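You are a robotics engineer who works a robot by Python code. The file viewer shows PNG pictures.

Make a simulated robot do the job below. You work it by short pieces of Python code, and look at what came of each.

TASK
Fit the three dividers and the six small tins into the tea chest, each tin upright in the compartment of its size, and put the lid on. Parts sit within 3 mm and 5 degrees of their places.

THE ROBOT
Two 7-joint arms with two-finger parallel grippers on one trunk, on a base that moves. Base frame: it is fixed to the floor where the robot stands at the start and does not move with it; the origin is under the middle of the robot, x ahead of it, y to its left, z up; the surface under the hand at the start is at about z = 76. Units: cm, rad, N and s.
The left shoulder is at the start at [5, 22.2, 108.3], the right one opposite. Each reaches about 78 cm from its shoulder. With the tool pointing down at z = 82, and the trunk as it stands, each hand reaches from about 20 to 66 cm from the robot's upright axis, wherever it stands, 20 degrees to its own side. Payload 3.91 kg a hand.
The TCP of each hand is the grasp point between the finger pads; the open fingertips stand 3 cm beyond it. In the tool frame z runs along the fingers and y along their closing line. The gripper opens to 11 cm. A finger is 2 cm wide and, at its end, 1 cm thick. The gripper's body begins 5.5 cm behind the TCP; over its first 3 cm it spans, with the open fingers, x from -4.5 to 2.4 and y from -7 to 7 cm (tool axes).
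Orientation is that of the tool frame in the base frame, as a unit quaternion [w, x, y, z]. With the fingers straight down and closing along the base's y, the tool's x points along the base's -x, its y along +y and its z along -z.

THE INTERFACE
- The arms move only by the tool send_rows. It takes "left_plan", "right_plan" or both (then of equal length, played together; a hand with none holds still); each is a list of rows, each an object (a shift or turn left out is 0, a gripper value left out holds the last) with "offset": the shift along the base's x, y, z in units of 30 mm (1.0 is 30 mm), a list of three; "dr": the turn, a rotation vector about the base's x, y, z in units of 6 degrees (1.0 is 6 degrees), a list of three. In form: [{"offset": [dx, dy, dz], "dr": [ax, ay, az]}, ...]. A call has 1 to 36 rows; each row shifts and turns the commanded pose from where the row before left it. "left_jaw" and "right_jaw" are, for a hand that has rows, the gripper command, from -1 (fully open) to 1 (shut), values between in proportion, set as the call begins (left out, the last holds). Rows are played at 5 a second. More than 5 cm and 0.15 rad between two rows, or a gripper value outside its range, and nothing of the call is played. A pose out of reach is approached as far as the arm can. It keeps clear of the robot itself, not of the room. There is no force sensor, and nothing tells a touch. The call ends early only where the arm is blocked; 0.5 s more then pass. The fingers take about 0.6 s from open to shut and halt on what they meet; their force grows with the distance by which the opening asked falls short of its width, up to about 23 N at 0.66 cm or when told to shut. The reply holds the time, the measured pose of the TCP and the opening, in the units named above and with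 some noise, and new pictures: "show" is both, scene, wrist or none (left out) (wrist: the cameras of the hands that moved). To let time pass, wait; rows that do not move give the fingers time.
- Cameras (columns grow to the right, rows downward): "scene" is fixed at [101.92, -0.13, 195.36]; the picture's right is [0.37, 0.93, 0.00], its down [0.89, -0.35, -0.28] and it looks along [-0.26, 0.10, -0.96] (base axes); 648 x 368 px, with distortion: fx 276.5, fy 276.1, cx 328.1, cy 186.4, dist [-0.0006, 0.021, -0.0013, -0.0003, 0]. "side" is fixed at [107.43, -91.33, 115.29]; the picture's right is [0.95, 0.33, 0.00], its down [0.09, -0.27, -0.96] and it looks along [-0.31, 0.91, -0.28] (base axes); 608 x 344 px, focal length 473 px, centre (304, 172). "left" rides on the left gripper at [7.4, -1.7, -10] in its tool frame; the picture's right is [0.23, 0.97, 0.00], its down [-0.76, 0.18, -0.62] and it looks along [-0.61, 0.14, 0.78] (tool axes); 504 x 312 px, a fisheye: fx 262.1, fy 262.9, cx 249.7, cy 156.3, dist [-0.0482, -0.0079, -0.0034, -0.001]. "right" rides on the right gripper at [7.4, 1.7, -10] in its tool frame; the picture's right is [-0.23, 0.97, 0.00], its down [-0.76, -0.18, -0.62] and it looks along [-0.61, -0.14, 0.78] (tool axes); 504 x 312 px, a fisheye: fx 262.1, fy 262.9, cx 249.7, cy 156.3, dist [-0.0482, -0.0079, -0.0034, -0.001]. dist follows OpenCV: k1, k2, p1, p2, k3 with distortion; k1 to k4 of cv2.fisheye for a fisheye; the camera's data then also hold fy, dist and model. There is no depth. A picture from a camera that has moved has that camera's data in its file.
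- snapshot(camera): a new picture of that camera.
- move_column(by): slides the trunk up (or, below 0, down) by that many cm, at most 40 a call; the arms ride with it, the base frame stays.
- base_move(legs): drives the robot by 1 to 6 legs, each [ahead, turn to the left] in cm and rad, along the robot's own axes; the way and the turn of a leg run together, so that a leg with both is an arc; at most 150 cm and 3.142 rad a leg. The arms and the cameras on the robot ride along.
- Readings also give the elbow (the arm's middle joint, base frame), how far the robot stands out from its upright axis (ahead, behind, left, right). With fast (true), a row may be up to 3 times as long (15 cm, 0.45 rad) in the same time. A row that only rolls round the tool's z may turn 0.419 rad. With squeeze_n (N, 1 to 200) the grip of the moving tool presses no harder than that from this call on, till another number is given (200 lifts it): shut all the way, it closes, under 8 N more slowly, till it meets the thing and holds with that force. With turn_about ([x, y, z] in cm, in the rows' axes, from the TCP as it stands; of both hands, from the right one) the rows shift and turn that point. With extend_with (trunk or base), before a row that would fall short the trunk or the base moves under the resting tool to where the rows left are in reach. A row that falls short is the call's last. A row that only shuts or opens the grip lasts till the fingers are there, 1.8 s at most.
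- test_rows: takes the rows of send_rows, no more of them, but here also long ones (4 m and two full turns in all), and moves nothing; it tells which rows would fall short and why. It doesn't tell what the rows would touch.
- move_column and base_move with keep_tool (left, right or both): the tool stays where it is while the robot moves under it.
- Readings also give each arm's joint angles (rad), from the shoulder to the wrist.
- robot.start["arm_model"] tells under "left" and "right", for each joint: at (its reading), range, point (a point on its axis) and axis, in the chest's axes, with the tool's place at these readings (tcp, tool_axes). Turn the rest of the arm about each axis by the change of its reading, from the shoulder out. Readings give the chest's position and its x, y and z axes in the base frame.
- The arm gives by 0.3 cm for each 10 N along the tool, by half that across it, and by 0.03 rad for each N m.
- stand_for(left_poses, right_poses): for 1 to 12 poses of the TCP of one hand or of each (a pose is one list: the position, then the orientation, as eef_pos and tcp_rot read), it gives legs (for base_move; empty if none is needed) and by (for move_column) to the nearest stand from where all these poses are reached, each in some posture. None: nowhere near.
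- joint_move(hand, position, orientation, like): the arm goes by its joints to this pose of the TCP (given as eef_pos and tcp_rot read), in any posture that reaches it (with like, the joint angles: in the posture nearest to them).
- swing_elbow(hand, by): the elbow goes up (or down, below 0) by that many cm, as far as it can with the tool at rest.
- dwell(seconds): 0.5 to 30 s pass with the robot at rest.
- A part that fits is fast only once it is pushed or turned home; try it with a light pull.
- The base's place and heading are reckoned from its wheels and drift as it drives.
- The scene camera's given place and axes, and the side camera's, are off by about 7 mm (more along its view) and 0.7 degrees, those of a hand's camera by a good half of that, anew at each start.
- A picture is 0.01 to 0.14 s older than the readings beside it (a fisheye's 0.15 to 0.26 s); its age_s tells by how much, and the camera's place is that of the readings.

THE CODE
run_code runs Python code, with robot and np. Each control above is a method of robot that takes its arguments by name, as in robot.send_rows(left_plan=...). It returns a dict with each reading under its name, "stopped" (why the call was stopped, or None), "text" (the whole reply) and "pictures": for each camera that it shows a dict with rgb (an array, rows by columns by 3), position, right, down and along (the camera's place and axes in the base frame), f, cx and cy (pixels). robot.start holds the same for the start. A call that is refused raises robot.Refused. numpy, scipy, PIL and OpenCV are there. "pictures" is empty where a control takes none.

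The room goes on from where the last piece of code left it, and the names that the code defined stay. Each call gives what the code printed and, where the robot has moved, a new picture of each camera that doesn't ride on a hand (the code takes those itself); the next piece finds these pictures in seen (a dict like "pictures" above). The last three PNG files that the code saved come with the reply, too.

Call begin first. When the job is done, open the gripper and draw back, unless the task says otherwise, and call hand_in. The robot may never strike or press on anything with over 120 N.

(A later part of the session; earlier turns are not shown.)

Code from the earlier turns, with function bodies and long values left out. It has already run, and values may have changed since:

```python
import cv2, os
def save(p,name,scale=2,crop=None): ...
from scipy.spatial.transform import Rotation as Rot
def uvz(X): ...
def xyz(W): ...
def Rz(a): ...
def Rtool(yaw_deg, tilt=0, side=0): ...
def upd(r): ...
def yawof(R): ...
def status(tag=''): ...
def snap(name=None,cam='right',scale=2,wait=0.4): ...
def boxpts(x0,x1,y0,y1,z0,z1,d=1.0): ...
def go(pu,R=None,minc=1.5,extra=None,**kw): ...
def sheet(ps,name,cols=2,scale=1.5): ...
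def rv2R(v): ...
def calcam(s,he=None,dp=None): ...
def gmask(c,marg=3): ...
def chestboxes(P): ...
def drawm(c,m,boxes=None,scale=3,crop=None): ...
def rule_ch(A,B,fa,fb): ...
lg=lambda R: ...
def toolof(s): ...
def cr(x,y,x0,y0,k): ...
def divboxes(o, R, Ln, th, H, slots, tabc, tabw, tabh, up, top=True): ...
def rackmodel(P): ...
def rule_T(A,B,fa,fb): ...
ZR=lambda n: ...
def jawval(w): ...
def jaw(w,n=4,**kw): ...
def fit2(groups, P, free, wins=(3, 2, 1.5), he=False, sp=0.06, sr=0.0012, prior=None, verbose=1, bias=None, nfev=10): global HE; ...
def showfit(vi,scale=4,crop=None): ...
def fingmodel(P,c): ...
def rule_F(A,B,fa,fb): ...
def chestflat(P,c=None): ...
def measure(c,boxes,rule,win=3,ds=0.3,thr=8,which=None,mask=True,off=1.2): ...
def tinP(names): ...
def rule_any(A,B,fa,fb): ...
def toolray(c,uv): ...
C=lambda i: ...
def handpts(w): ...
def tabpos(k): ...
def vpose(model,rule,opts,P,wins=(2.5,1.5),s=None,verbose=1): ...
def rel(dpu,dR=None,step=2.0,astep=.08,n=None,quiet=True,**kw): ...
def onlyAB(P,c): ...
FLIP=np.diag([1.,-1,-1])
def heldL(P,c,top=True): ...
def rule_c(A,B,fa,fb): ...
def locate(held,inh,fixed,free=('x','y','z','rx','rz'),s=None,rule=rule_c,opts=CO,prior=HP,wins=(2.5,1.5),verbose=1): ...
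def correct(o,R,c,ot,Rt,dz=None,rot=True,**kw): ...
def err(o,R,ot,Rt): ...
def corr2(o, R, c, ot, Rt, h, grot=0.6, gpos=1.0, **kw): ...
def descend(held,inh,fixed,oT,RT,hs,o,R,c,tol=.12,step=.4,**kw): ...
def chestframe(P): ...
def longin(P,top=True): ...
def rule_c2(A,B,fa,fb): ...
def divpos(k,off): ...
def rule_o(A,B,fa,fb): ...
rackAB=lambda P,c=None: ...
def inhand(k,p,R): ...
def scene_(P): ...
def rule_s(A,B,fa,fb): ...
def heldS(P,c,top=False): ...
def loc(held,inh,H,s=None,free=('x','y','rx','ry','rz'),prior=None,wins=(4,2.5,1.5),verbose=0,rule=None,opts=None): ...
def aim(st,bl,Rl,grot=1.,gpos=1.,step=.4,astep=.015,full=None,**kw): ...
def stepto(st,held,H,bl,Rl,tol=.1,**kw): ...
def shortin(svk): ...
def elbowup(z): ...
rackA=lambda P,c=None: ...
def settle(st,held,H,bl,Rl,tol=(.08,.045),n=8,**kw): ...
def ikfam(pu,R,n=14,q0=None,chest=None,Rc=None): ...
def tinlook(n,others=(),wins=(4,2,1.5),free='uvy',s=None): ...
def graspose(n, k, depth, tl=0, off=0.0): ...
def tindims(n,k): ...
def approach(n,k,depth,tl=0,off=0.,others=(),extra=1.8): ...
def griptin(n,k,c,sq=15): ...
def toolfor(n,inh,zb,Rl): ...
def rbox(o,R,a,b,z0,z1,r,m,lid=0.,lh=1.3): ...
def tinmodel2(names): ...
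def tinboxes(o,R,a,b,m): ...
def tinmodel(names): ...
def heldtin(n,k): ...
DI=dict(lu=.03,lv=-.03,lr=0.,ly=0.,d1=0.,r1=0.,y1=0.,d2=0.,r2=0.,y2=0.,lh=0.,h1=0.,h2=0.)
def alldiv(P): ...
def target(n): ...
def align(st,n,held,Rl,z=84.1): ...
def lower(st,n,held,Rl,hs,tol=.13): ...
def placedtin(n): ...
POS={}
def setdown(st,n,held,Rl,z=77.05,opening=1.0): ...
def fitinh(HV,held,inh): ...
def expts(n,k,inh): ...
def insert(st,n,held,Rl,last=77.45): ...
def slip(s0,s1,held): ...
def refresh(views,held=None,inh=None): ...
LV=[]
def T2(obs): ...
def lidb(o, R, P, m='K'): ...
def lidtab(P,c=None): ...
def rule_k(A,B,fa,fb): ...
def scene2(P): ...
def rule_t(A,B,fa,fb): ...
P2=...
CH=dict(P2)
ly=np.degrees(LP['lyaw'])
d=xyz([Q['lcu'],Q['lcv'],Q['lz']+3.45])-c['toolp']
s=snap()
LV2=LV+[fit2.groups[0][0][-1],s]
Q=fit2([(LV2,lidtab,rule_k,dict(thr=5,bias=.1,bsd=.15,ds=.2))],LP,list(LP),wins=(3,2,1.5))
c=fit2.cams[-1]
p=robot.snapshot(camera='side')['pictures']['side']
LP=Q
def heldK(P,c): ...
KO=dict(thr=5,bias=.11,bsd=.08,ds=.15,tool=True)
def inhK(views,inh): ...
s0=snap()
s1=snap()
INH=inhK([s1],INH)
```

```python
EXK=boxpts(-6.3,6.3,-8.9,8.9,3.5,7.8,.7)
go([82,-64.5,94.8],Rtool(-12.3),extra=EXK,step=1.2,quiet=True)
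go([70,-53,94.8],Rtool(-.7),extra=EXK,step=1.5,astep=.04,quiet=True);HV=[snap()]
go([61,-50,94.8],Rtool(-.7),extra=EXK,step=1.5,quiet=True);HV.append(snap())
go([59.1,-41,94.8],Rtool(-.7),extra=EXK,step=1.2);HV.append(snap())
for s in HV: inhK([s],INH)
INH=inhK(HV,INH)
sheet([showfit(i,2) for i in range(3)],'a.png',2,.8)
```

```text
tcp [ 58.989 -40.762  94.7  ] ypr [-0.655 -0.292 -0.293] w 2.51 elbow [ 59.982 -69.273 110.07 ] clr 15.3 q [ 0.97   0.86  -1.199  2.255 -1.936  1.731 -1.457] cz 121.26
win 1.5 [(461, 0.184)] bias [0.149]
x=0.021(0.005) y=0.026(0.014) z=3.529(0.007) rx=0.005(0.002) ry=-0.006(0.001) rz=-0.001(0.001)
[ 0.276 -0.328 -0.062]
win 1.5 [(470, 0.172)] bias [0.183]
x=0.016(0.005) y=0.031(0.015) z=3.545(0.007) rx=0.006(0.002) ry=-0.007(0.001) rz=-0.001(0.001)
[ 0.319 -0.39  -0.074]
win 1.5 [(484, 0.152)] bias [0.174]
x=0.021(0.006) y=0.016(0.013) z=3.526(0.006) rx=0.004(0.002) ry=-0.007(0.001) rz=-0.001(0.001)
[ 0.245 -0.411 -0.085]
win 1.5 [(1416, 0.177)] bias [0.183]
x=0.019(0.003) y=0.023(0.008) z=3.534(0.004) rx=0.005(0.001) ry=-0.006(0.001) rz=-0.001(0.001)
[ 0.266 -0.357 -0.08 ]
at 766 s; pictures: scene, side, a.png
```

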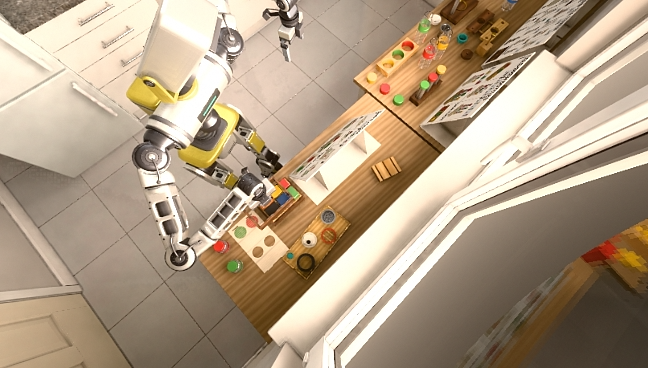

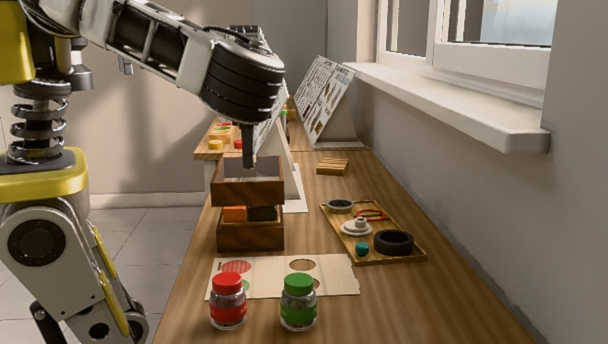

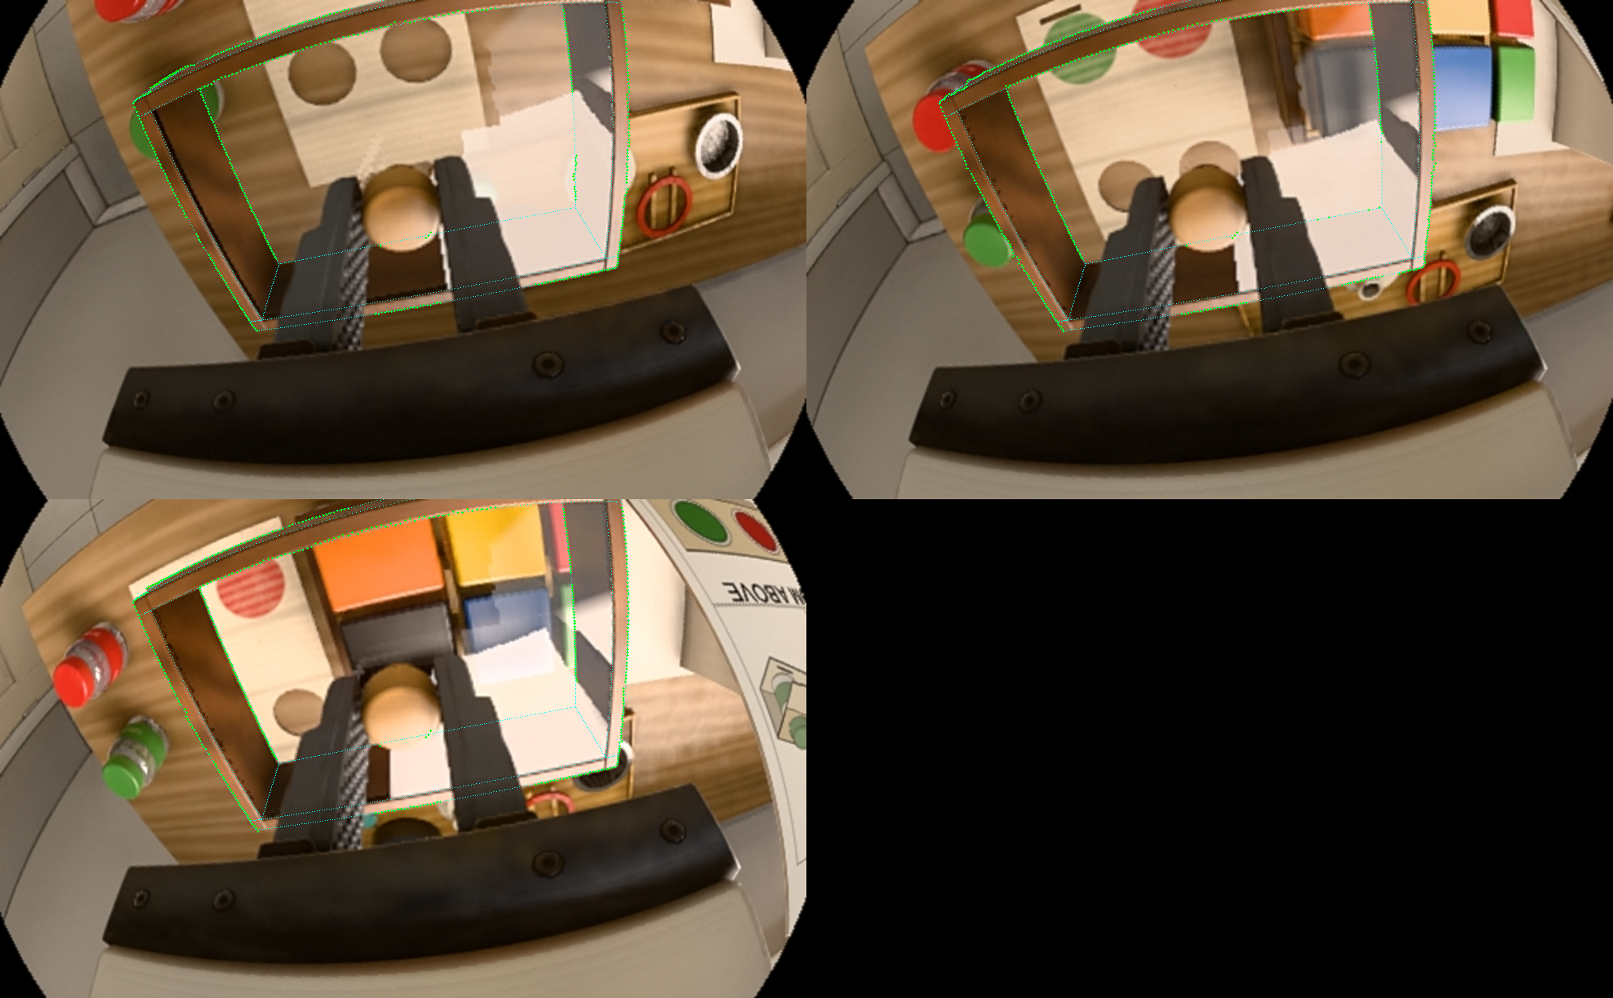

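```python
def kmask(s):
    c=calcam(s);m=gmask(c).astype(np.uint8)
    cv2.circle(m,(251,130),31,1,-1)
    im=s['rgb'].astype(int);g=((im.min(2)>200)&(im.max(2)-im.min(2)<40)).astype(np.uint8);g[:,:230]=0;g[:,385:]=0
    g=cv2.morphologyEx(g,cv2.MORPH_OPEN,np.ones((3,3),np.uint8));m|=cv2.dilate(g,np.ones((7,7),np.uint8))
    return m>0
def rule_l(A,B,fa,fb):
    if A==B: return None
    if 'K' in(A,B): return 'any'
    return rule_t(A,B,fa,fb)
HK=LP['lH']
def locK(s=None,wins=(3,2,1.5),pr=None):
    s=s or snap();P=dict(CH);P.update(INH)
    p=dict(x=(None,.03),y=(None,.03),z=(None,.03),rx=(None,.004),ry=(None,.006),rz=(None,.004),cu=(None,.3),cv=(None,.3),yaw=(None,.02));p.update(pr or {})
    m=kmask(s);mod=lambda P,c:scene2(P)+heldK(P,c)
    P=fit2([([s],mod,rule_l,dict(thr=6,bias=.17,bsd=.06,ds=.15,tool=True,mask=m,which=['K'])),([s],mod,lambda A,B,fa,fb:None if 'K' in(A,B) else rule_t(A,B,fa,fb),dict(thr=8,bias=0,bsd=.06,ds=.15,tool=True,mask=m,which=list(POS)+['L','D']))],P,list(p),wins=wins,sp=.06,prior=p,verbose=0)
    c=fit2.cams[0];o=c['toolp']+c['toolR']@np.array([P['x'],P['y'],P['z']]);R=c['toolR']@rv2R([P['rx'],P['ry'],P['rz']])@FLIP
    co,cR=chestframe(P);b=o+R@[0,0,-HK]
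    st=dict(P=P,c=c,b=b,R=R,co=co,cR=cR,bl=(b-co)@cR,Rl=cR.T@R,s=s)
    print('bottom',st['bl'],'ypr',Rot.from_matrix(st['Rl']).as_euler('ZYX',degrees=True),'| chest %.2f %.2f %.2f'%(P['cu'],P['cv'],np.degrees(P['yaw'])),'| inh',np.array([P[k] for k in 'xyz']),np.degrees([P[k] for k in('rx','ry','rz')]),'n',[0 if q is None else len(q['bi']) for q in fit2.M],'tz %.2f'%c['toolp'][2])
    return st
go([59.1,-36.7,94.0],Rtool(-.7),extra=EXK,step=.8,minc=1.0)
st=locK();save(showfit(0,4,(70,0,410,215)),'a.png',1)
```

```text
tcp [ 59.157 -36.714  94.07 ] ypr [-0.768  0.09   0.135] w 2.51 elbow [ 61.512 -65.228 108.86 ] clr 12.0 q [ 0.99   0.71  -1.232  2.145 -1.967  1.745 -1.424] cz 121.26
bottom [ 0.183 -0.224 86.225] ypr [179.953   0.317   0.193] | chest 58.97 -36.51 -0.58 | inh [0.025 0.026 3.526] [ 0.288 -0.494 -0.09 ] n [451, 605] tz 94.00
at 768 s; pictures: scene, side, a.png
```

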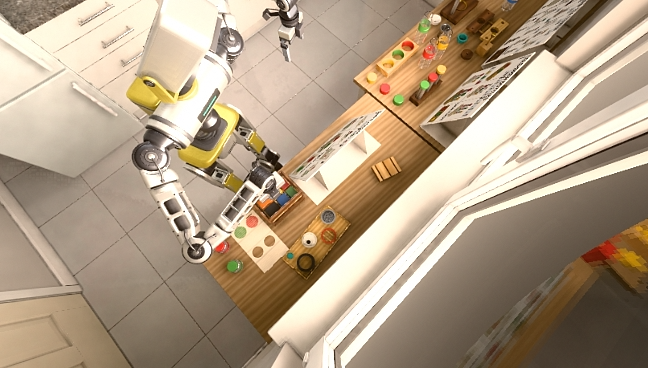

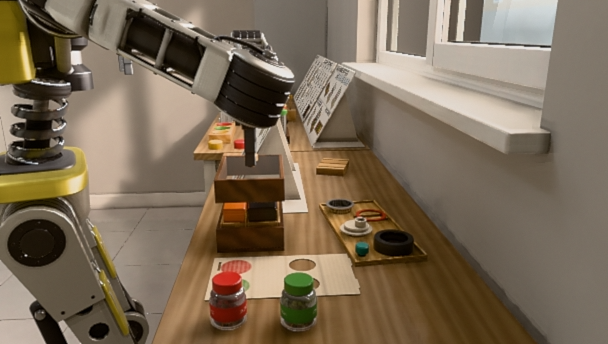

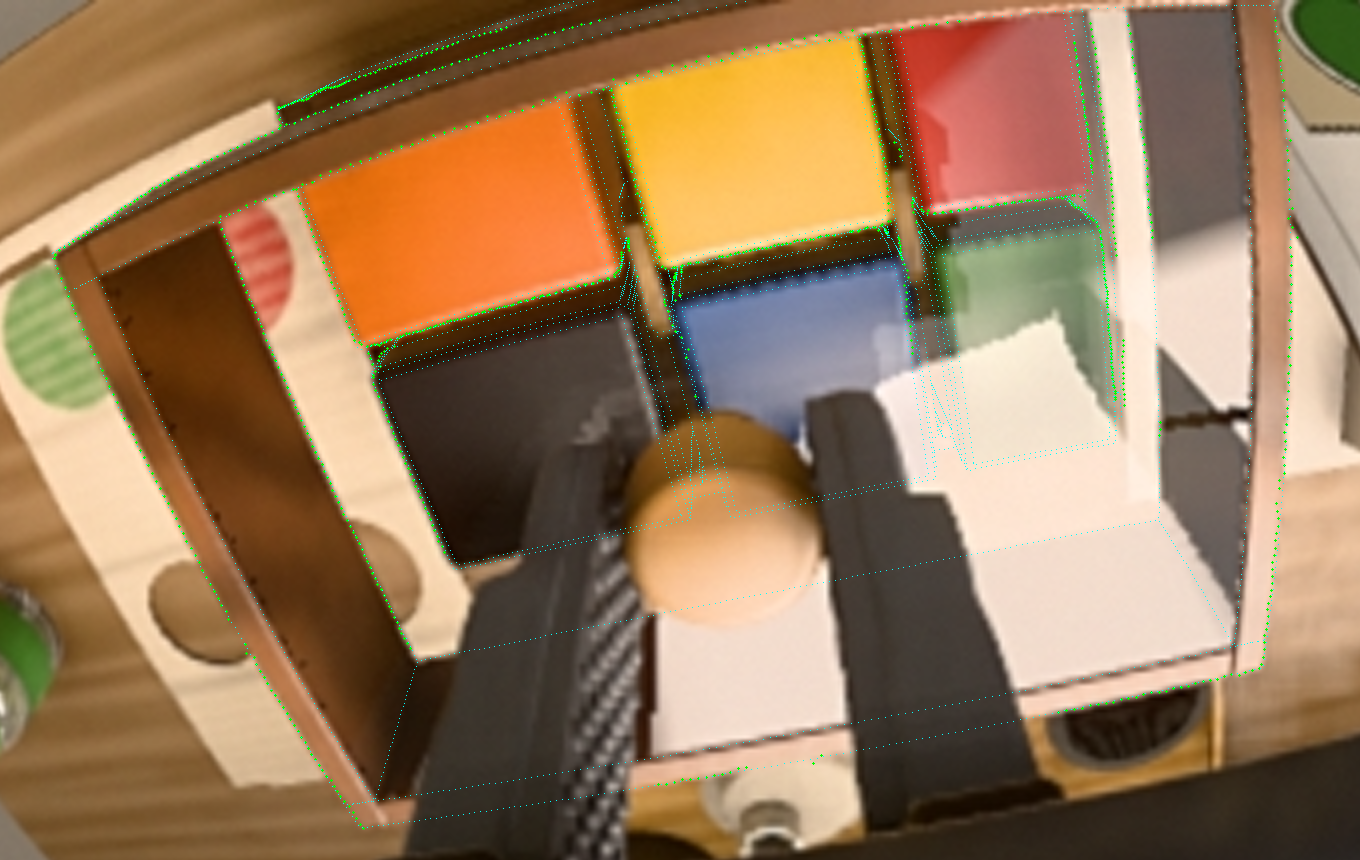

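```python
RL=Rz(np.pi)
aim(st,[0,0,85.2],RL);st=locK()
assert np.abs(st['bl'][:2]).max()<.25
aim(st,[0,0,83.6],RL,grot=.7,gpos=.7);st=locK()
assert np.abs(st['bl'][:2]).max()<.25
aim(st,[0,0,82.3],RL,grot=.7,gpos=.7);st=locK()
save(showfit(0,4,(70,0,410,215)),'a.png',1)
def sideavg(n=4): 
    L=[robot.snapshot(camera='side')['pictures']['side'] for i in range(n)];p=dict(L[0]);p['rgb']=np.mean([q['rgb'] for q in L],0).round().astype(np.uint8);return p
S1=sideavg();save(S1,'b.png',9,(195,165,305,262))
```

```text
bottom [ 0.001 -0.07  85.329] ypr [179.886  -0.465   0.219] | chest 59.02 -36.48 -0.57 | inh [0.004 0.029 3.534] [ 0.34  -0.344 -0.017] n [430, 503] tz 93.11
bottom [ 0.02   0.004 83.603] ypr [179.877  -0.209   0.078] | chest 59.06 -36.49 -0.57 | inh [-0.001  0.043  3.537] [ 0.471 -0.404  0.016] n [452, 537] tz 91.39
bottom [-0.021  0.039 82.173] ypr [-179.976   -0.053   -0.093] | chest 59.03 -36.51 -0.63 | inh [0.024 0.03  3.531] [ 0.291 -0.418 -0.115] n [331, 318] tz 89.95
at 773 s; pictures: scene, side, a.png, b.png
```

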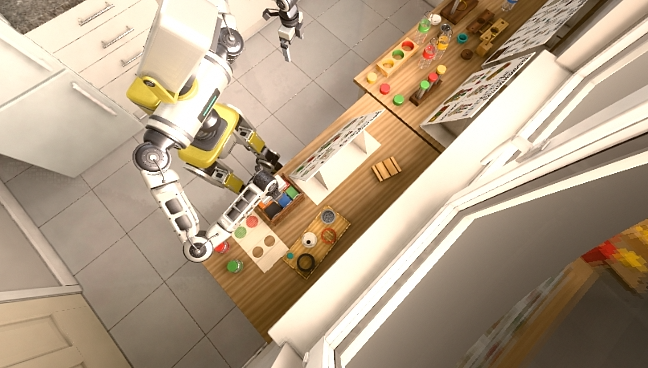

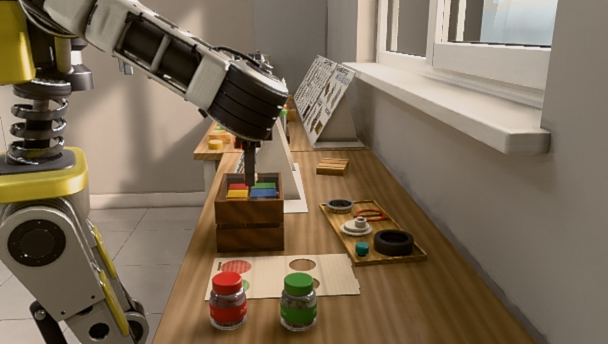

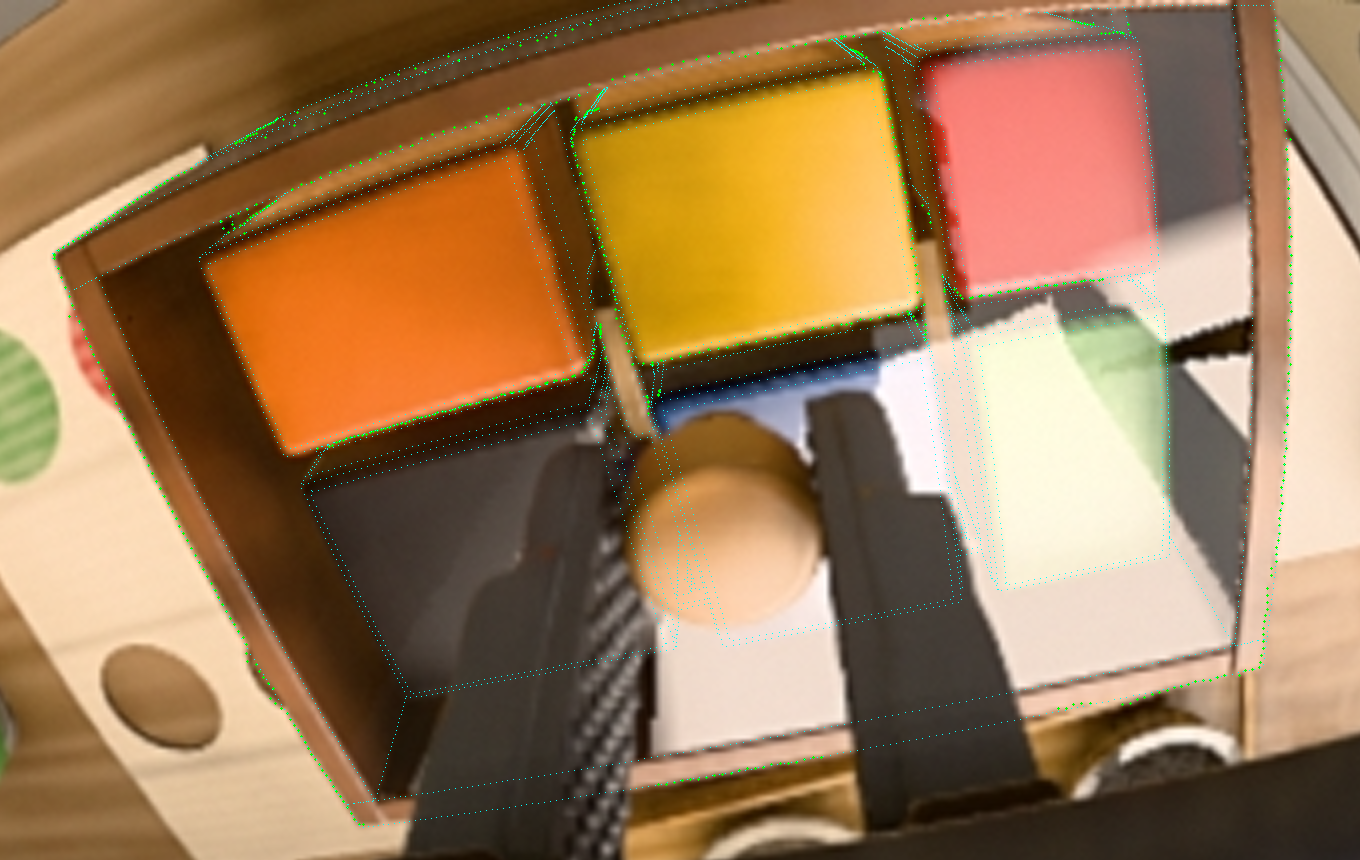

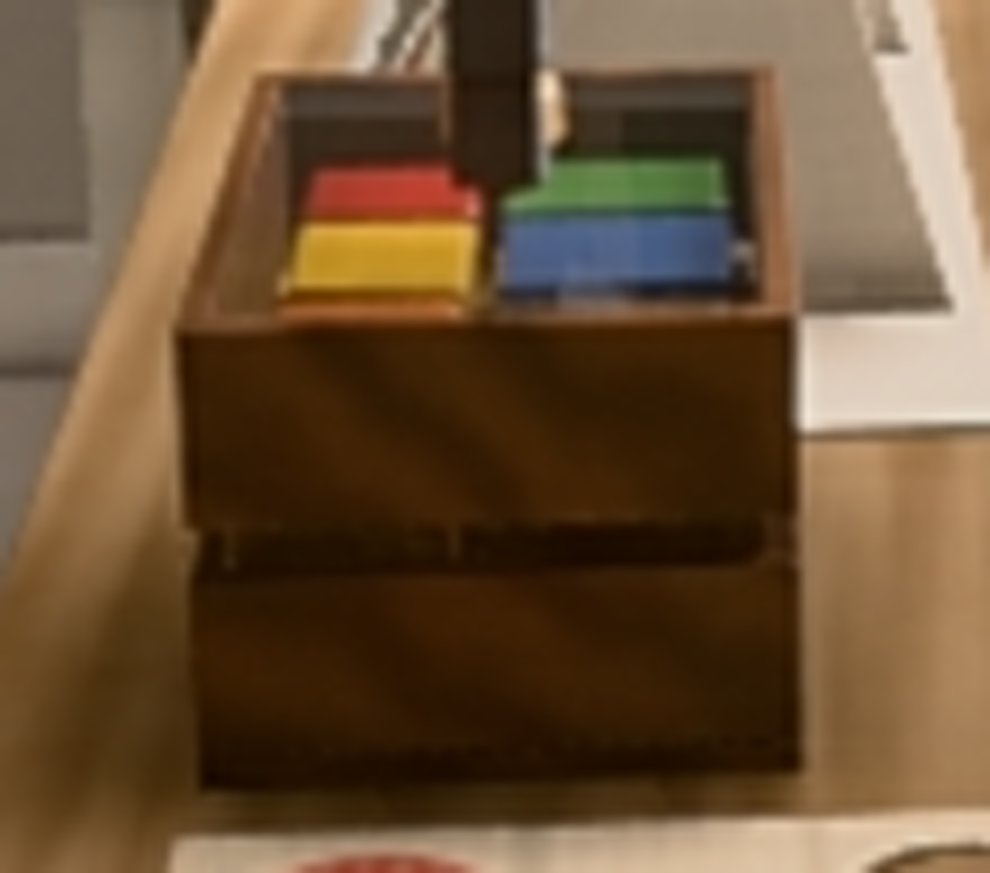

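```python
aim(st,[0,0,81.9],RL,grot=0,gpos=.5,step=.15);st=locK()
for i in range(4):
    if np.abs(st['bl'][:2]).max()<.05: break
    aim(st,[0,0,81.9],RL,grot=0,gpos=.5,step=.15);st=locK()
aim(st,[0,0,81.5],RL,grot=0,gpos=.3,step=.12);st=locK()
save(showfit(0,4,(70,0,410,215)),'a.png',1)
S2=sideavg();save(S2,'b.png',9,(195,165,305,262));status()
```

```text
bottom [-0.051 -0.023 81.96 ] ypr [-179.928   -0.117   -0.097] | chest 59.10 -36.47 -0.69 | inh [0.033 0.034 3.526] [ 0.323 -0.349 -0.148] n [343, 270] tz 89.74
bottom [-0.035 -0.038 81.873] ypr [-179.997   -0.12    -0.034] | chest 59.02 -36.56 -0.65 | inh [0.03  0.034 3.533] [ 0.353 -0.359 -0.12 ] n [338, 267] tz 89.66
bottom [-0.084  0.036 81.532] ypr [-179.994   -0.16    -0.109] | chest 59.09 -36.54 -0.62 | inh [0.021 0.029 3.53 ] [ 0.289 -0.266 -0.097] n [292, 261] tz 89.31
 tcp [ 59.064 -36.575  89.2  ] ypr [-0.653  0.494  0.451] w 2.51 elbow [ 60.476 -65.781 107.16 ] clr 9.5 q [ 0.911  0.705 -1.3    2.082 -2.079  1.642 -1.461] cz 121.26
at 776 s; pictures: scene, side, a.png, b.png
```

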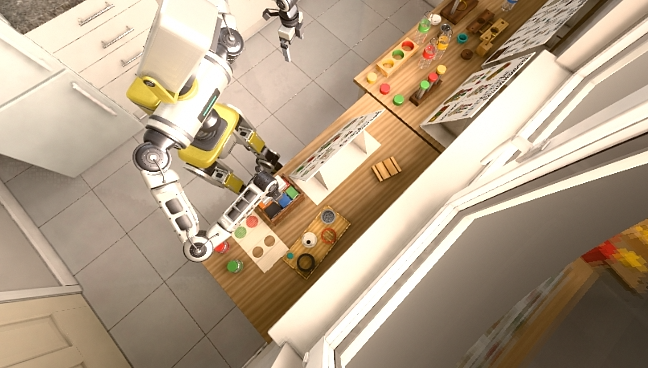

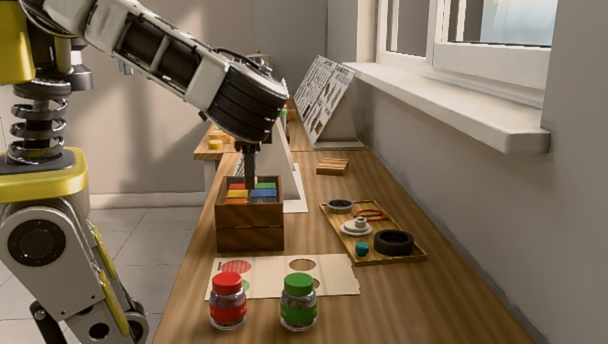

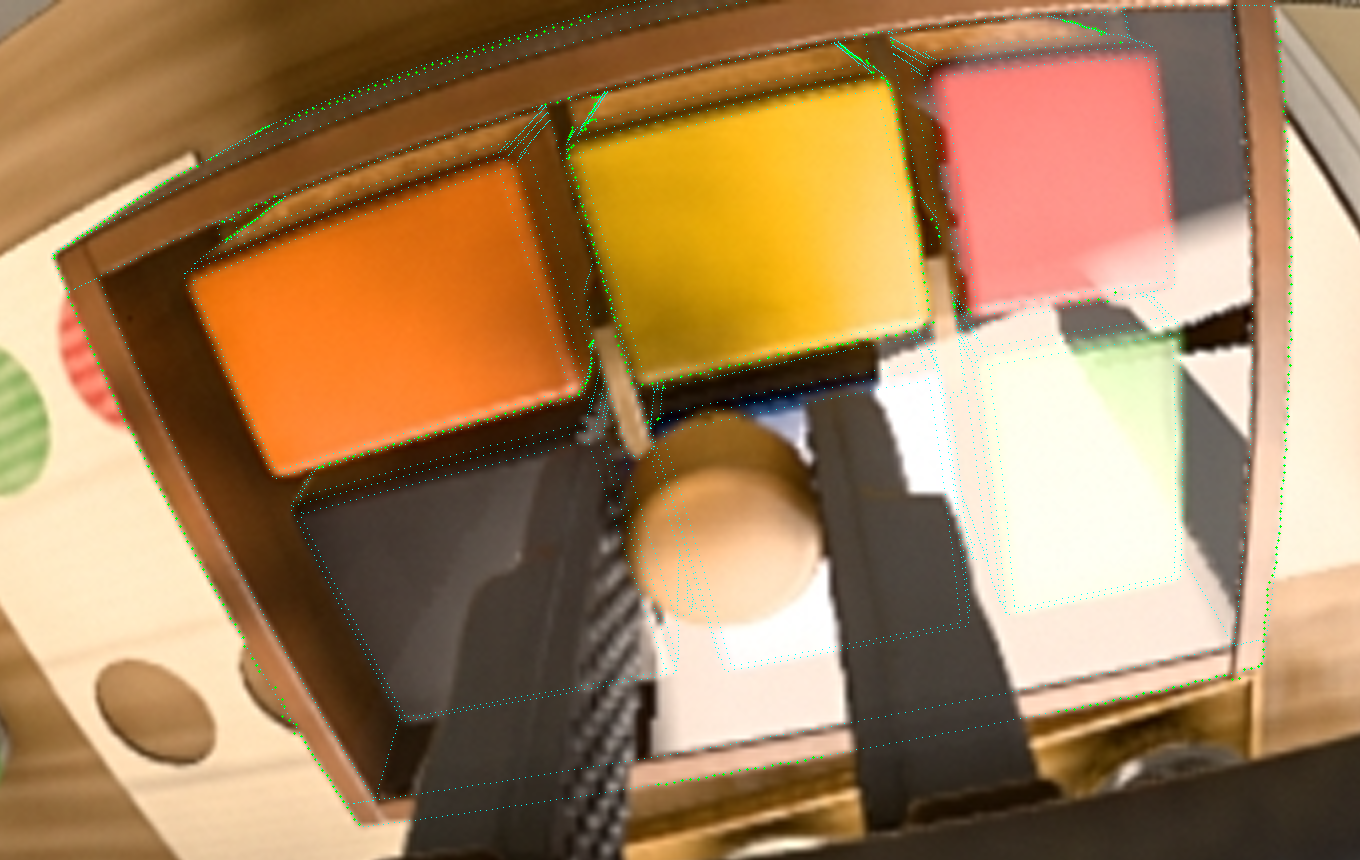

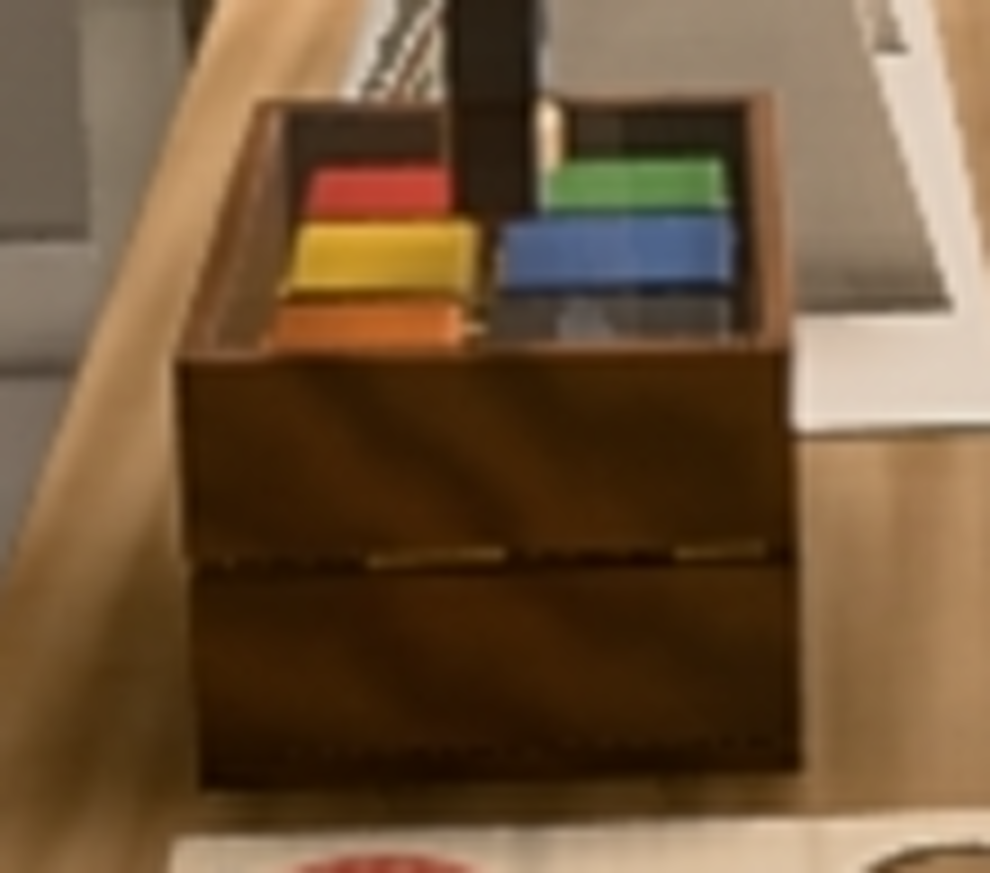

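```python
aim(st,[0,0,81.25],RL,grot=0,gpos=.5,step=.1);st=locK()
assert st['bl'][2]<81.4 and abs(st['P']['ry']-INH['ry'])<.01
aim(st,[0,0,80.95],RL,grot=0,gpos=.4,step=.1);st=locK()
save(showfit(0,4,(70,0,410,215)),'a.png',1)
S3=sideavg();save(S3,'b.png',9,(195,165,305,262));status()
```

```text
bottom [ 0.034 -0.031 81.312] ypr [179.949  -0.182  -0.016] | chest 58.99 -36.58 -0.59 | inh [-0.013  0.029  3.545] [ 0.309 -0.307 -0.08 ] n [316, 248] tz 89.11
bottom [ 0.064 -0.052 81.137] ypr [-179.988    0.275   -0.115] | chest 59.02 -36.43 -0.46 | inh [0.005 0.017 3.541] [ 0.283 -0.679 -0.181] n [333, 258] tz 88.93
 tcp [ 59.088 -36.52   88.79 ] ypr [-0.767  0.404  0.315] w 2.51 elbow [ 59.97  -65.539 106.65 ] clr 9.3 q [ 0.906  0.705 -1.306  2.073 -2.086  1.634 -1.466] cz 121.27
at 779 s; pictures: scene, side, a.png, b.png
```

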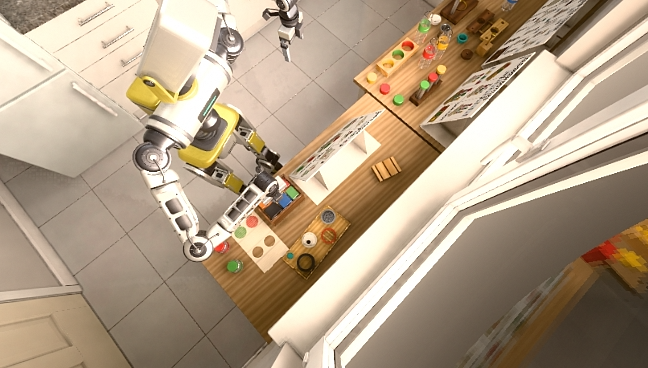

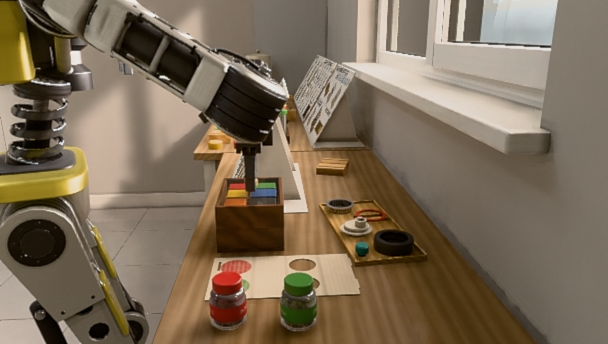

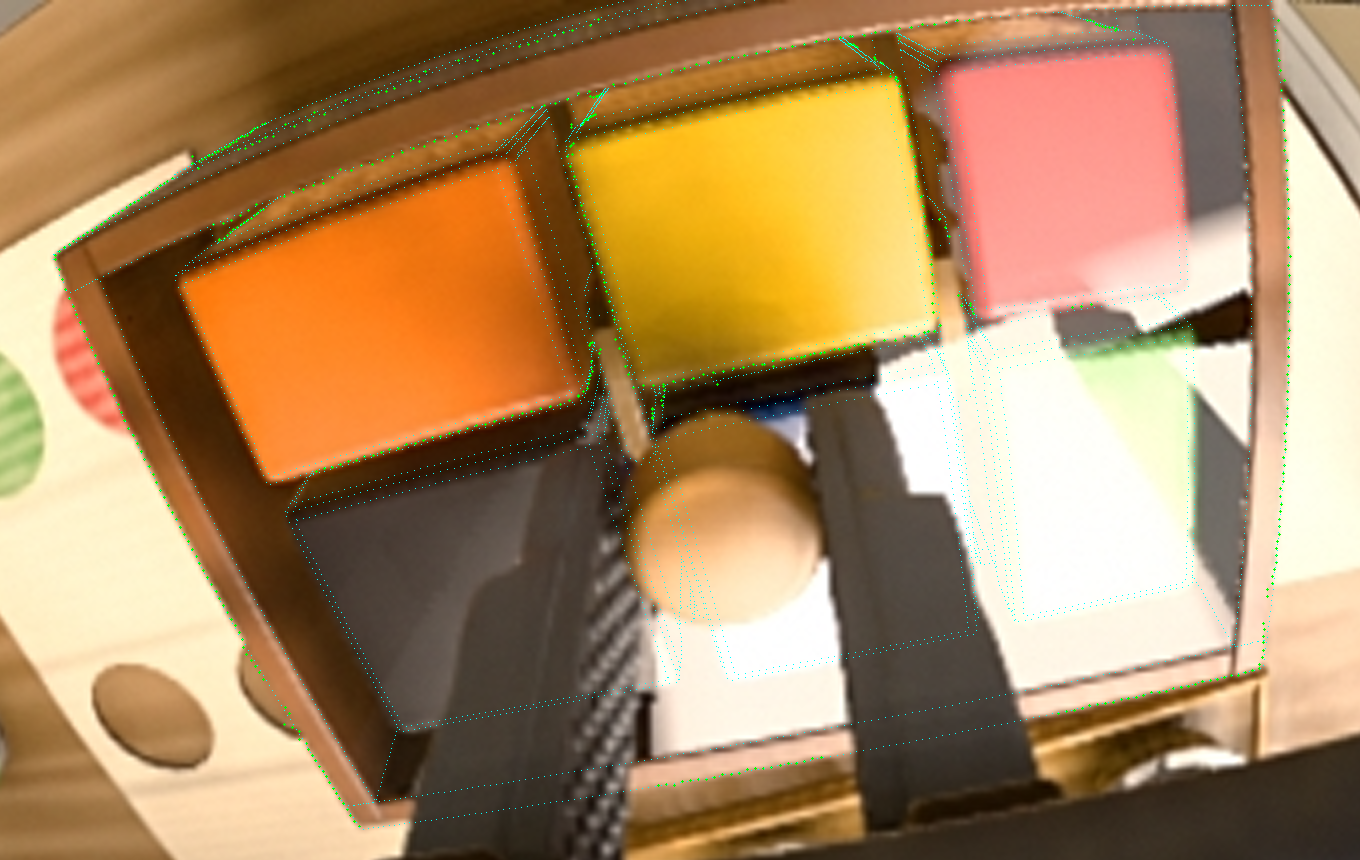

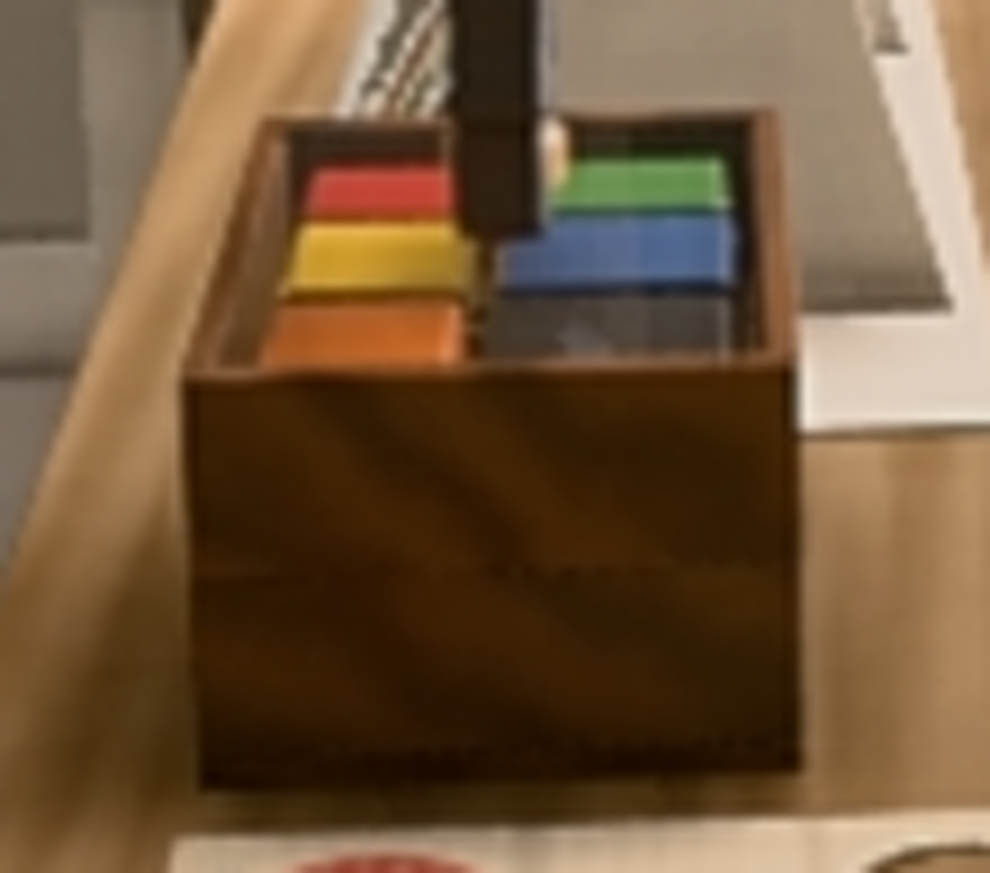

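```python
rel([0,0,-.3],step=.08);st=locK()
rel([0,0,-.3],step=.08);st=locK()
S4=sideavg();save(S4,'b.png',9,(195,165,305,262));status()
save(showfit(0,4,(70,0,410,215)),'a.png',1)
```

```text
bottom [ 0.077 -0.053 81.14 ] ypr [179.866   0.106  -0.032] | chest 59.03 -36.42 -0.43 | inh [-0.022  0.021  3.544] [ 0.433 -0.429 -0.045] n [340, 247] tz 88.94
bottom [ 0.05  -0.052 81.142] ypr [179.966   0.186   0.026] | chest 59.08 -36.50 -0.54 | inh [0.019 0.015 3.51 ] [ 0.461 -0.31  -0.115] n [313, 252] tz 88.90
 tcp [ 59.079 -36.516  88.77 ] ypr [-0.655  0.134  0.495] w 2.51 elbow [ 60.133 -65.893 106.76 ] clr 9.3 q [ 0.906  0.705 -1.307  2.073 -2.093  1.63  -1.466] cz 121.21
at 782 s; pictures: scene, side, b.png, a.png
```

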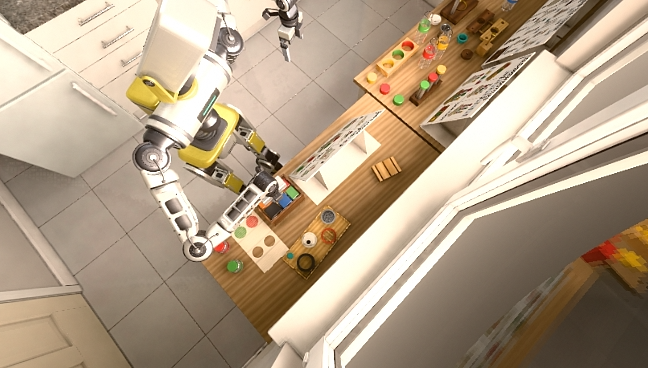

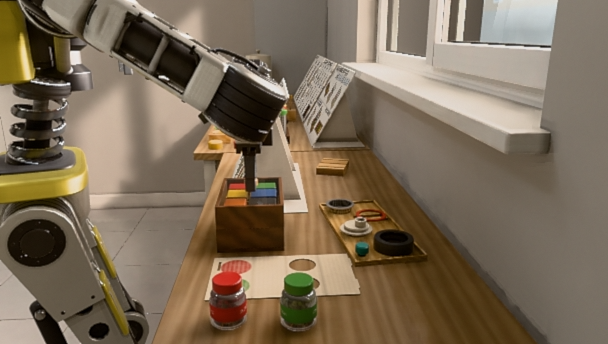

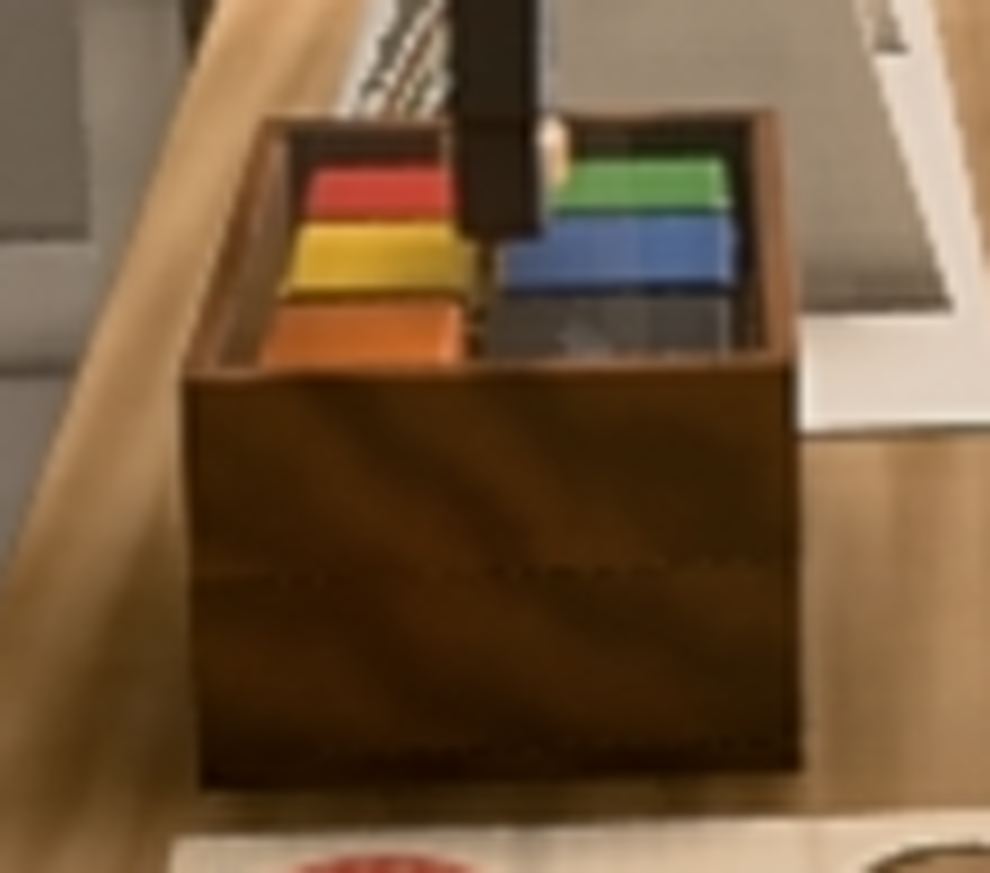

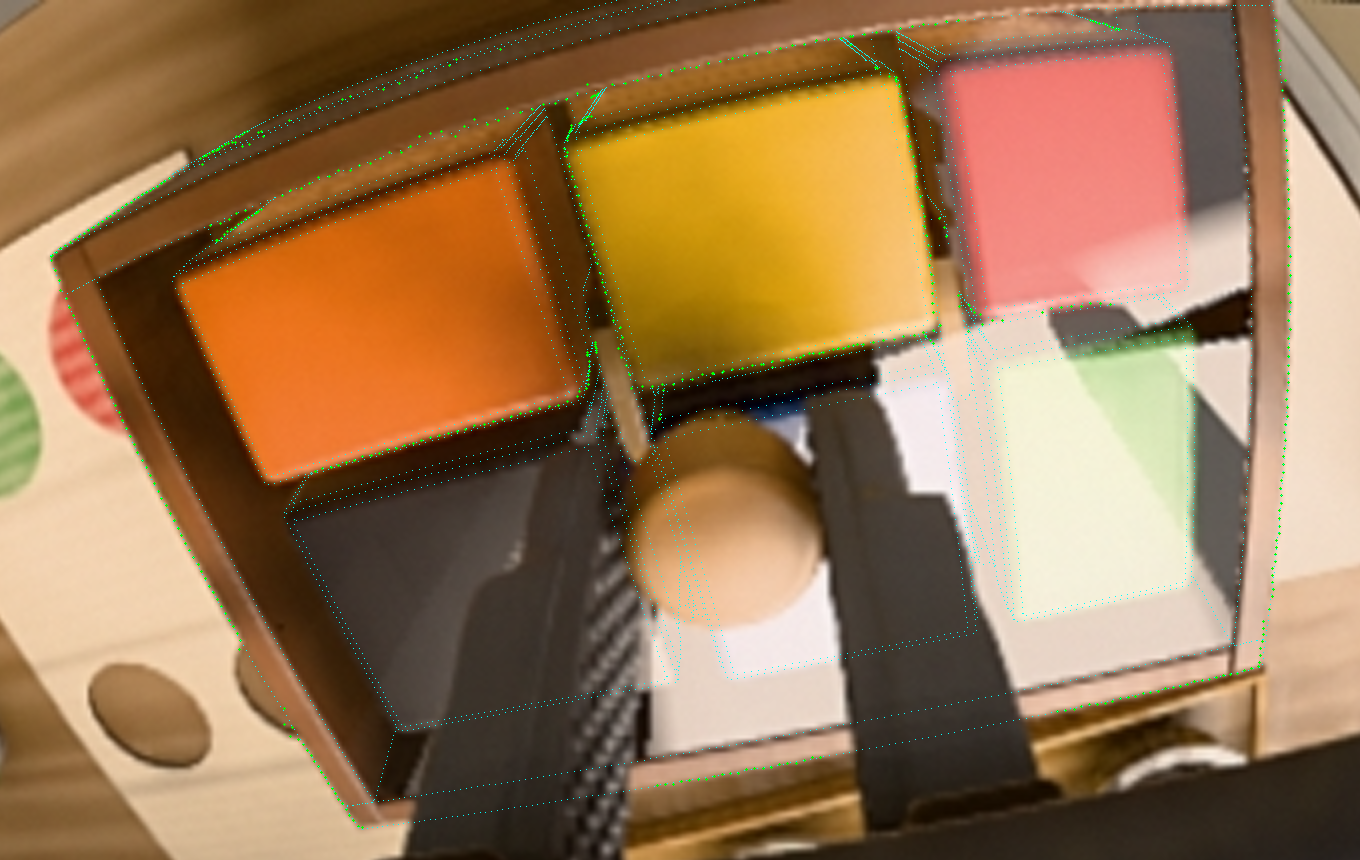

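```python
for dz in (.35,.35,.2):
    rel([0,0,dz],step=.08);st=locK()
    if st['bl'][2]>81.27: break
S5=sideavg();save(S5,'b.png',9,(195,165,305,262));status()
```

```text
bottom [ 0.061 -0.055 81.136] ypr [179.942   0.203   0.044] | chest 59.07 -36.49 -0.53 | inh [0.012 0.016 3.513] [ 0.482 -0.398 -0.106] n [331, 248] tz 88.90
bottom [ 0.058 -0.047 81.135] ypr [179.979   0.164  -0.053] | chest 59.02 -36.44 -0.61 | inh [0.011 0.014 3.514] [ 0.445 -0.503 -0.129] n [336, 255] tz 88.90
bottom [ 0.048 -0.061 81.291] ypr [179.938   0.243   0.008] | chest 59.08 -36.49 -0.53 | inh [0.013 0.018 3.513] [ 0.485 -0.5   -0.092] n [330, 240] tz 89.06
 tcp [ 59.115 -36.685  89.   ] ypr [-0.767  0.269  0.405] w 2.51 elbow [ 60.133 -65.893 106.76 ] clr 9.4 q [ 0.908  0.707 -1.306  2.079 -2.087  1.634 -1.464] cz 121.33
at 787 s; pictures: scene, side, b.png
```

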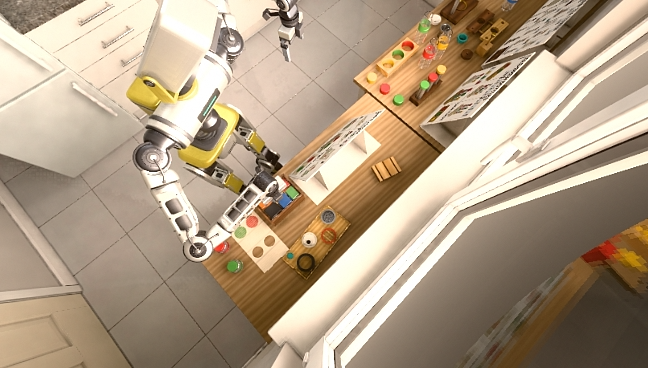

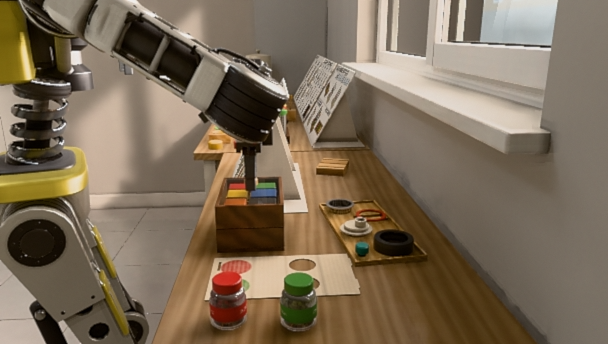

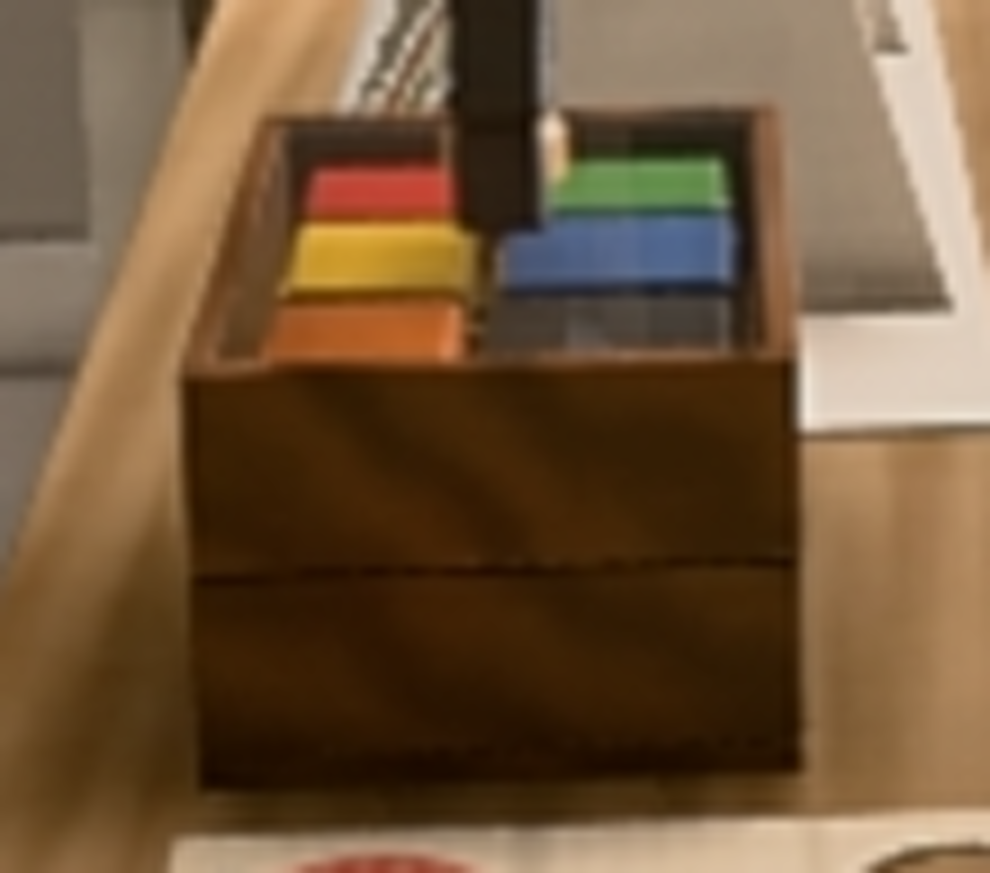

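```python
aim(st,[0,0,81.12],RL,grot=0,gpos=.5,step=.06);st=locK()
jaw(0,3,squeeze_n=200)
rel([0,0,-1.15],step=.1);st=locK()
upd(robot.dwell(seconds=1));print(st['P']['z'])
slip=3.513-st['P']['z']
rel([0,0,1.15-slip-.05],step=.1);st=locK()
S6=sideavg();save(S6,'b.png',9,(195,165,305,262));status()
```

```text
bottom [ 0.069 -0.057 81.163] ypr [179.979   0.258  -0.023] | chest 58.96 -36.55 -0.56 | inh [0.007 0.016 3.518] [ 0.47  -0.582 -0.124] n [349, 248] tz 88.93
bottom [ 0.021  0.213 80.684] ypr [-179.985   -0.138   -0.846] | chest 59.00 -36.44 -0.47 | inh [0.065 0.213 3.579] [-0.397  0.212 -0.164] n [217, 225] tz 88.51
3.5787491421975153
bottom [-0.072  0.189 80.997] ypr [179.908  -0.659  -0.732] | chest 59.04 -36.50 -0.55 | inh [0.024 0.217 3.577] [-0.259  0.409 -0.067] n [298, 305] tz 88.82
 tcp [ 58.993 -36.588  88.86 ] ypr [-0.655  0.179  0.27 ] w 2.48 elbow [ 60.084 -65.578 106.73 ] clr 9.4 q [ 0.906  0.707 -1.309  2.077 -2.089  1.628 -1.463] cz 121.31
at 796 s; pictures: scene, side, b.png
```

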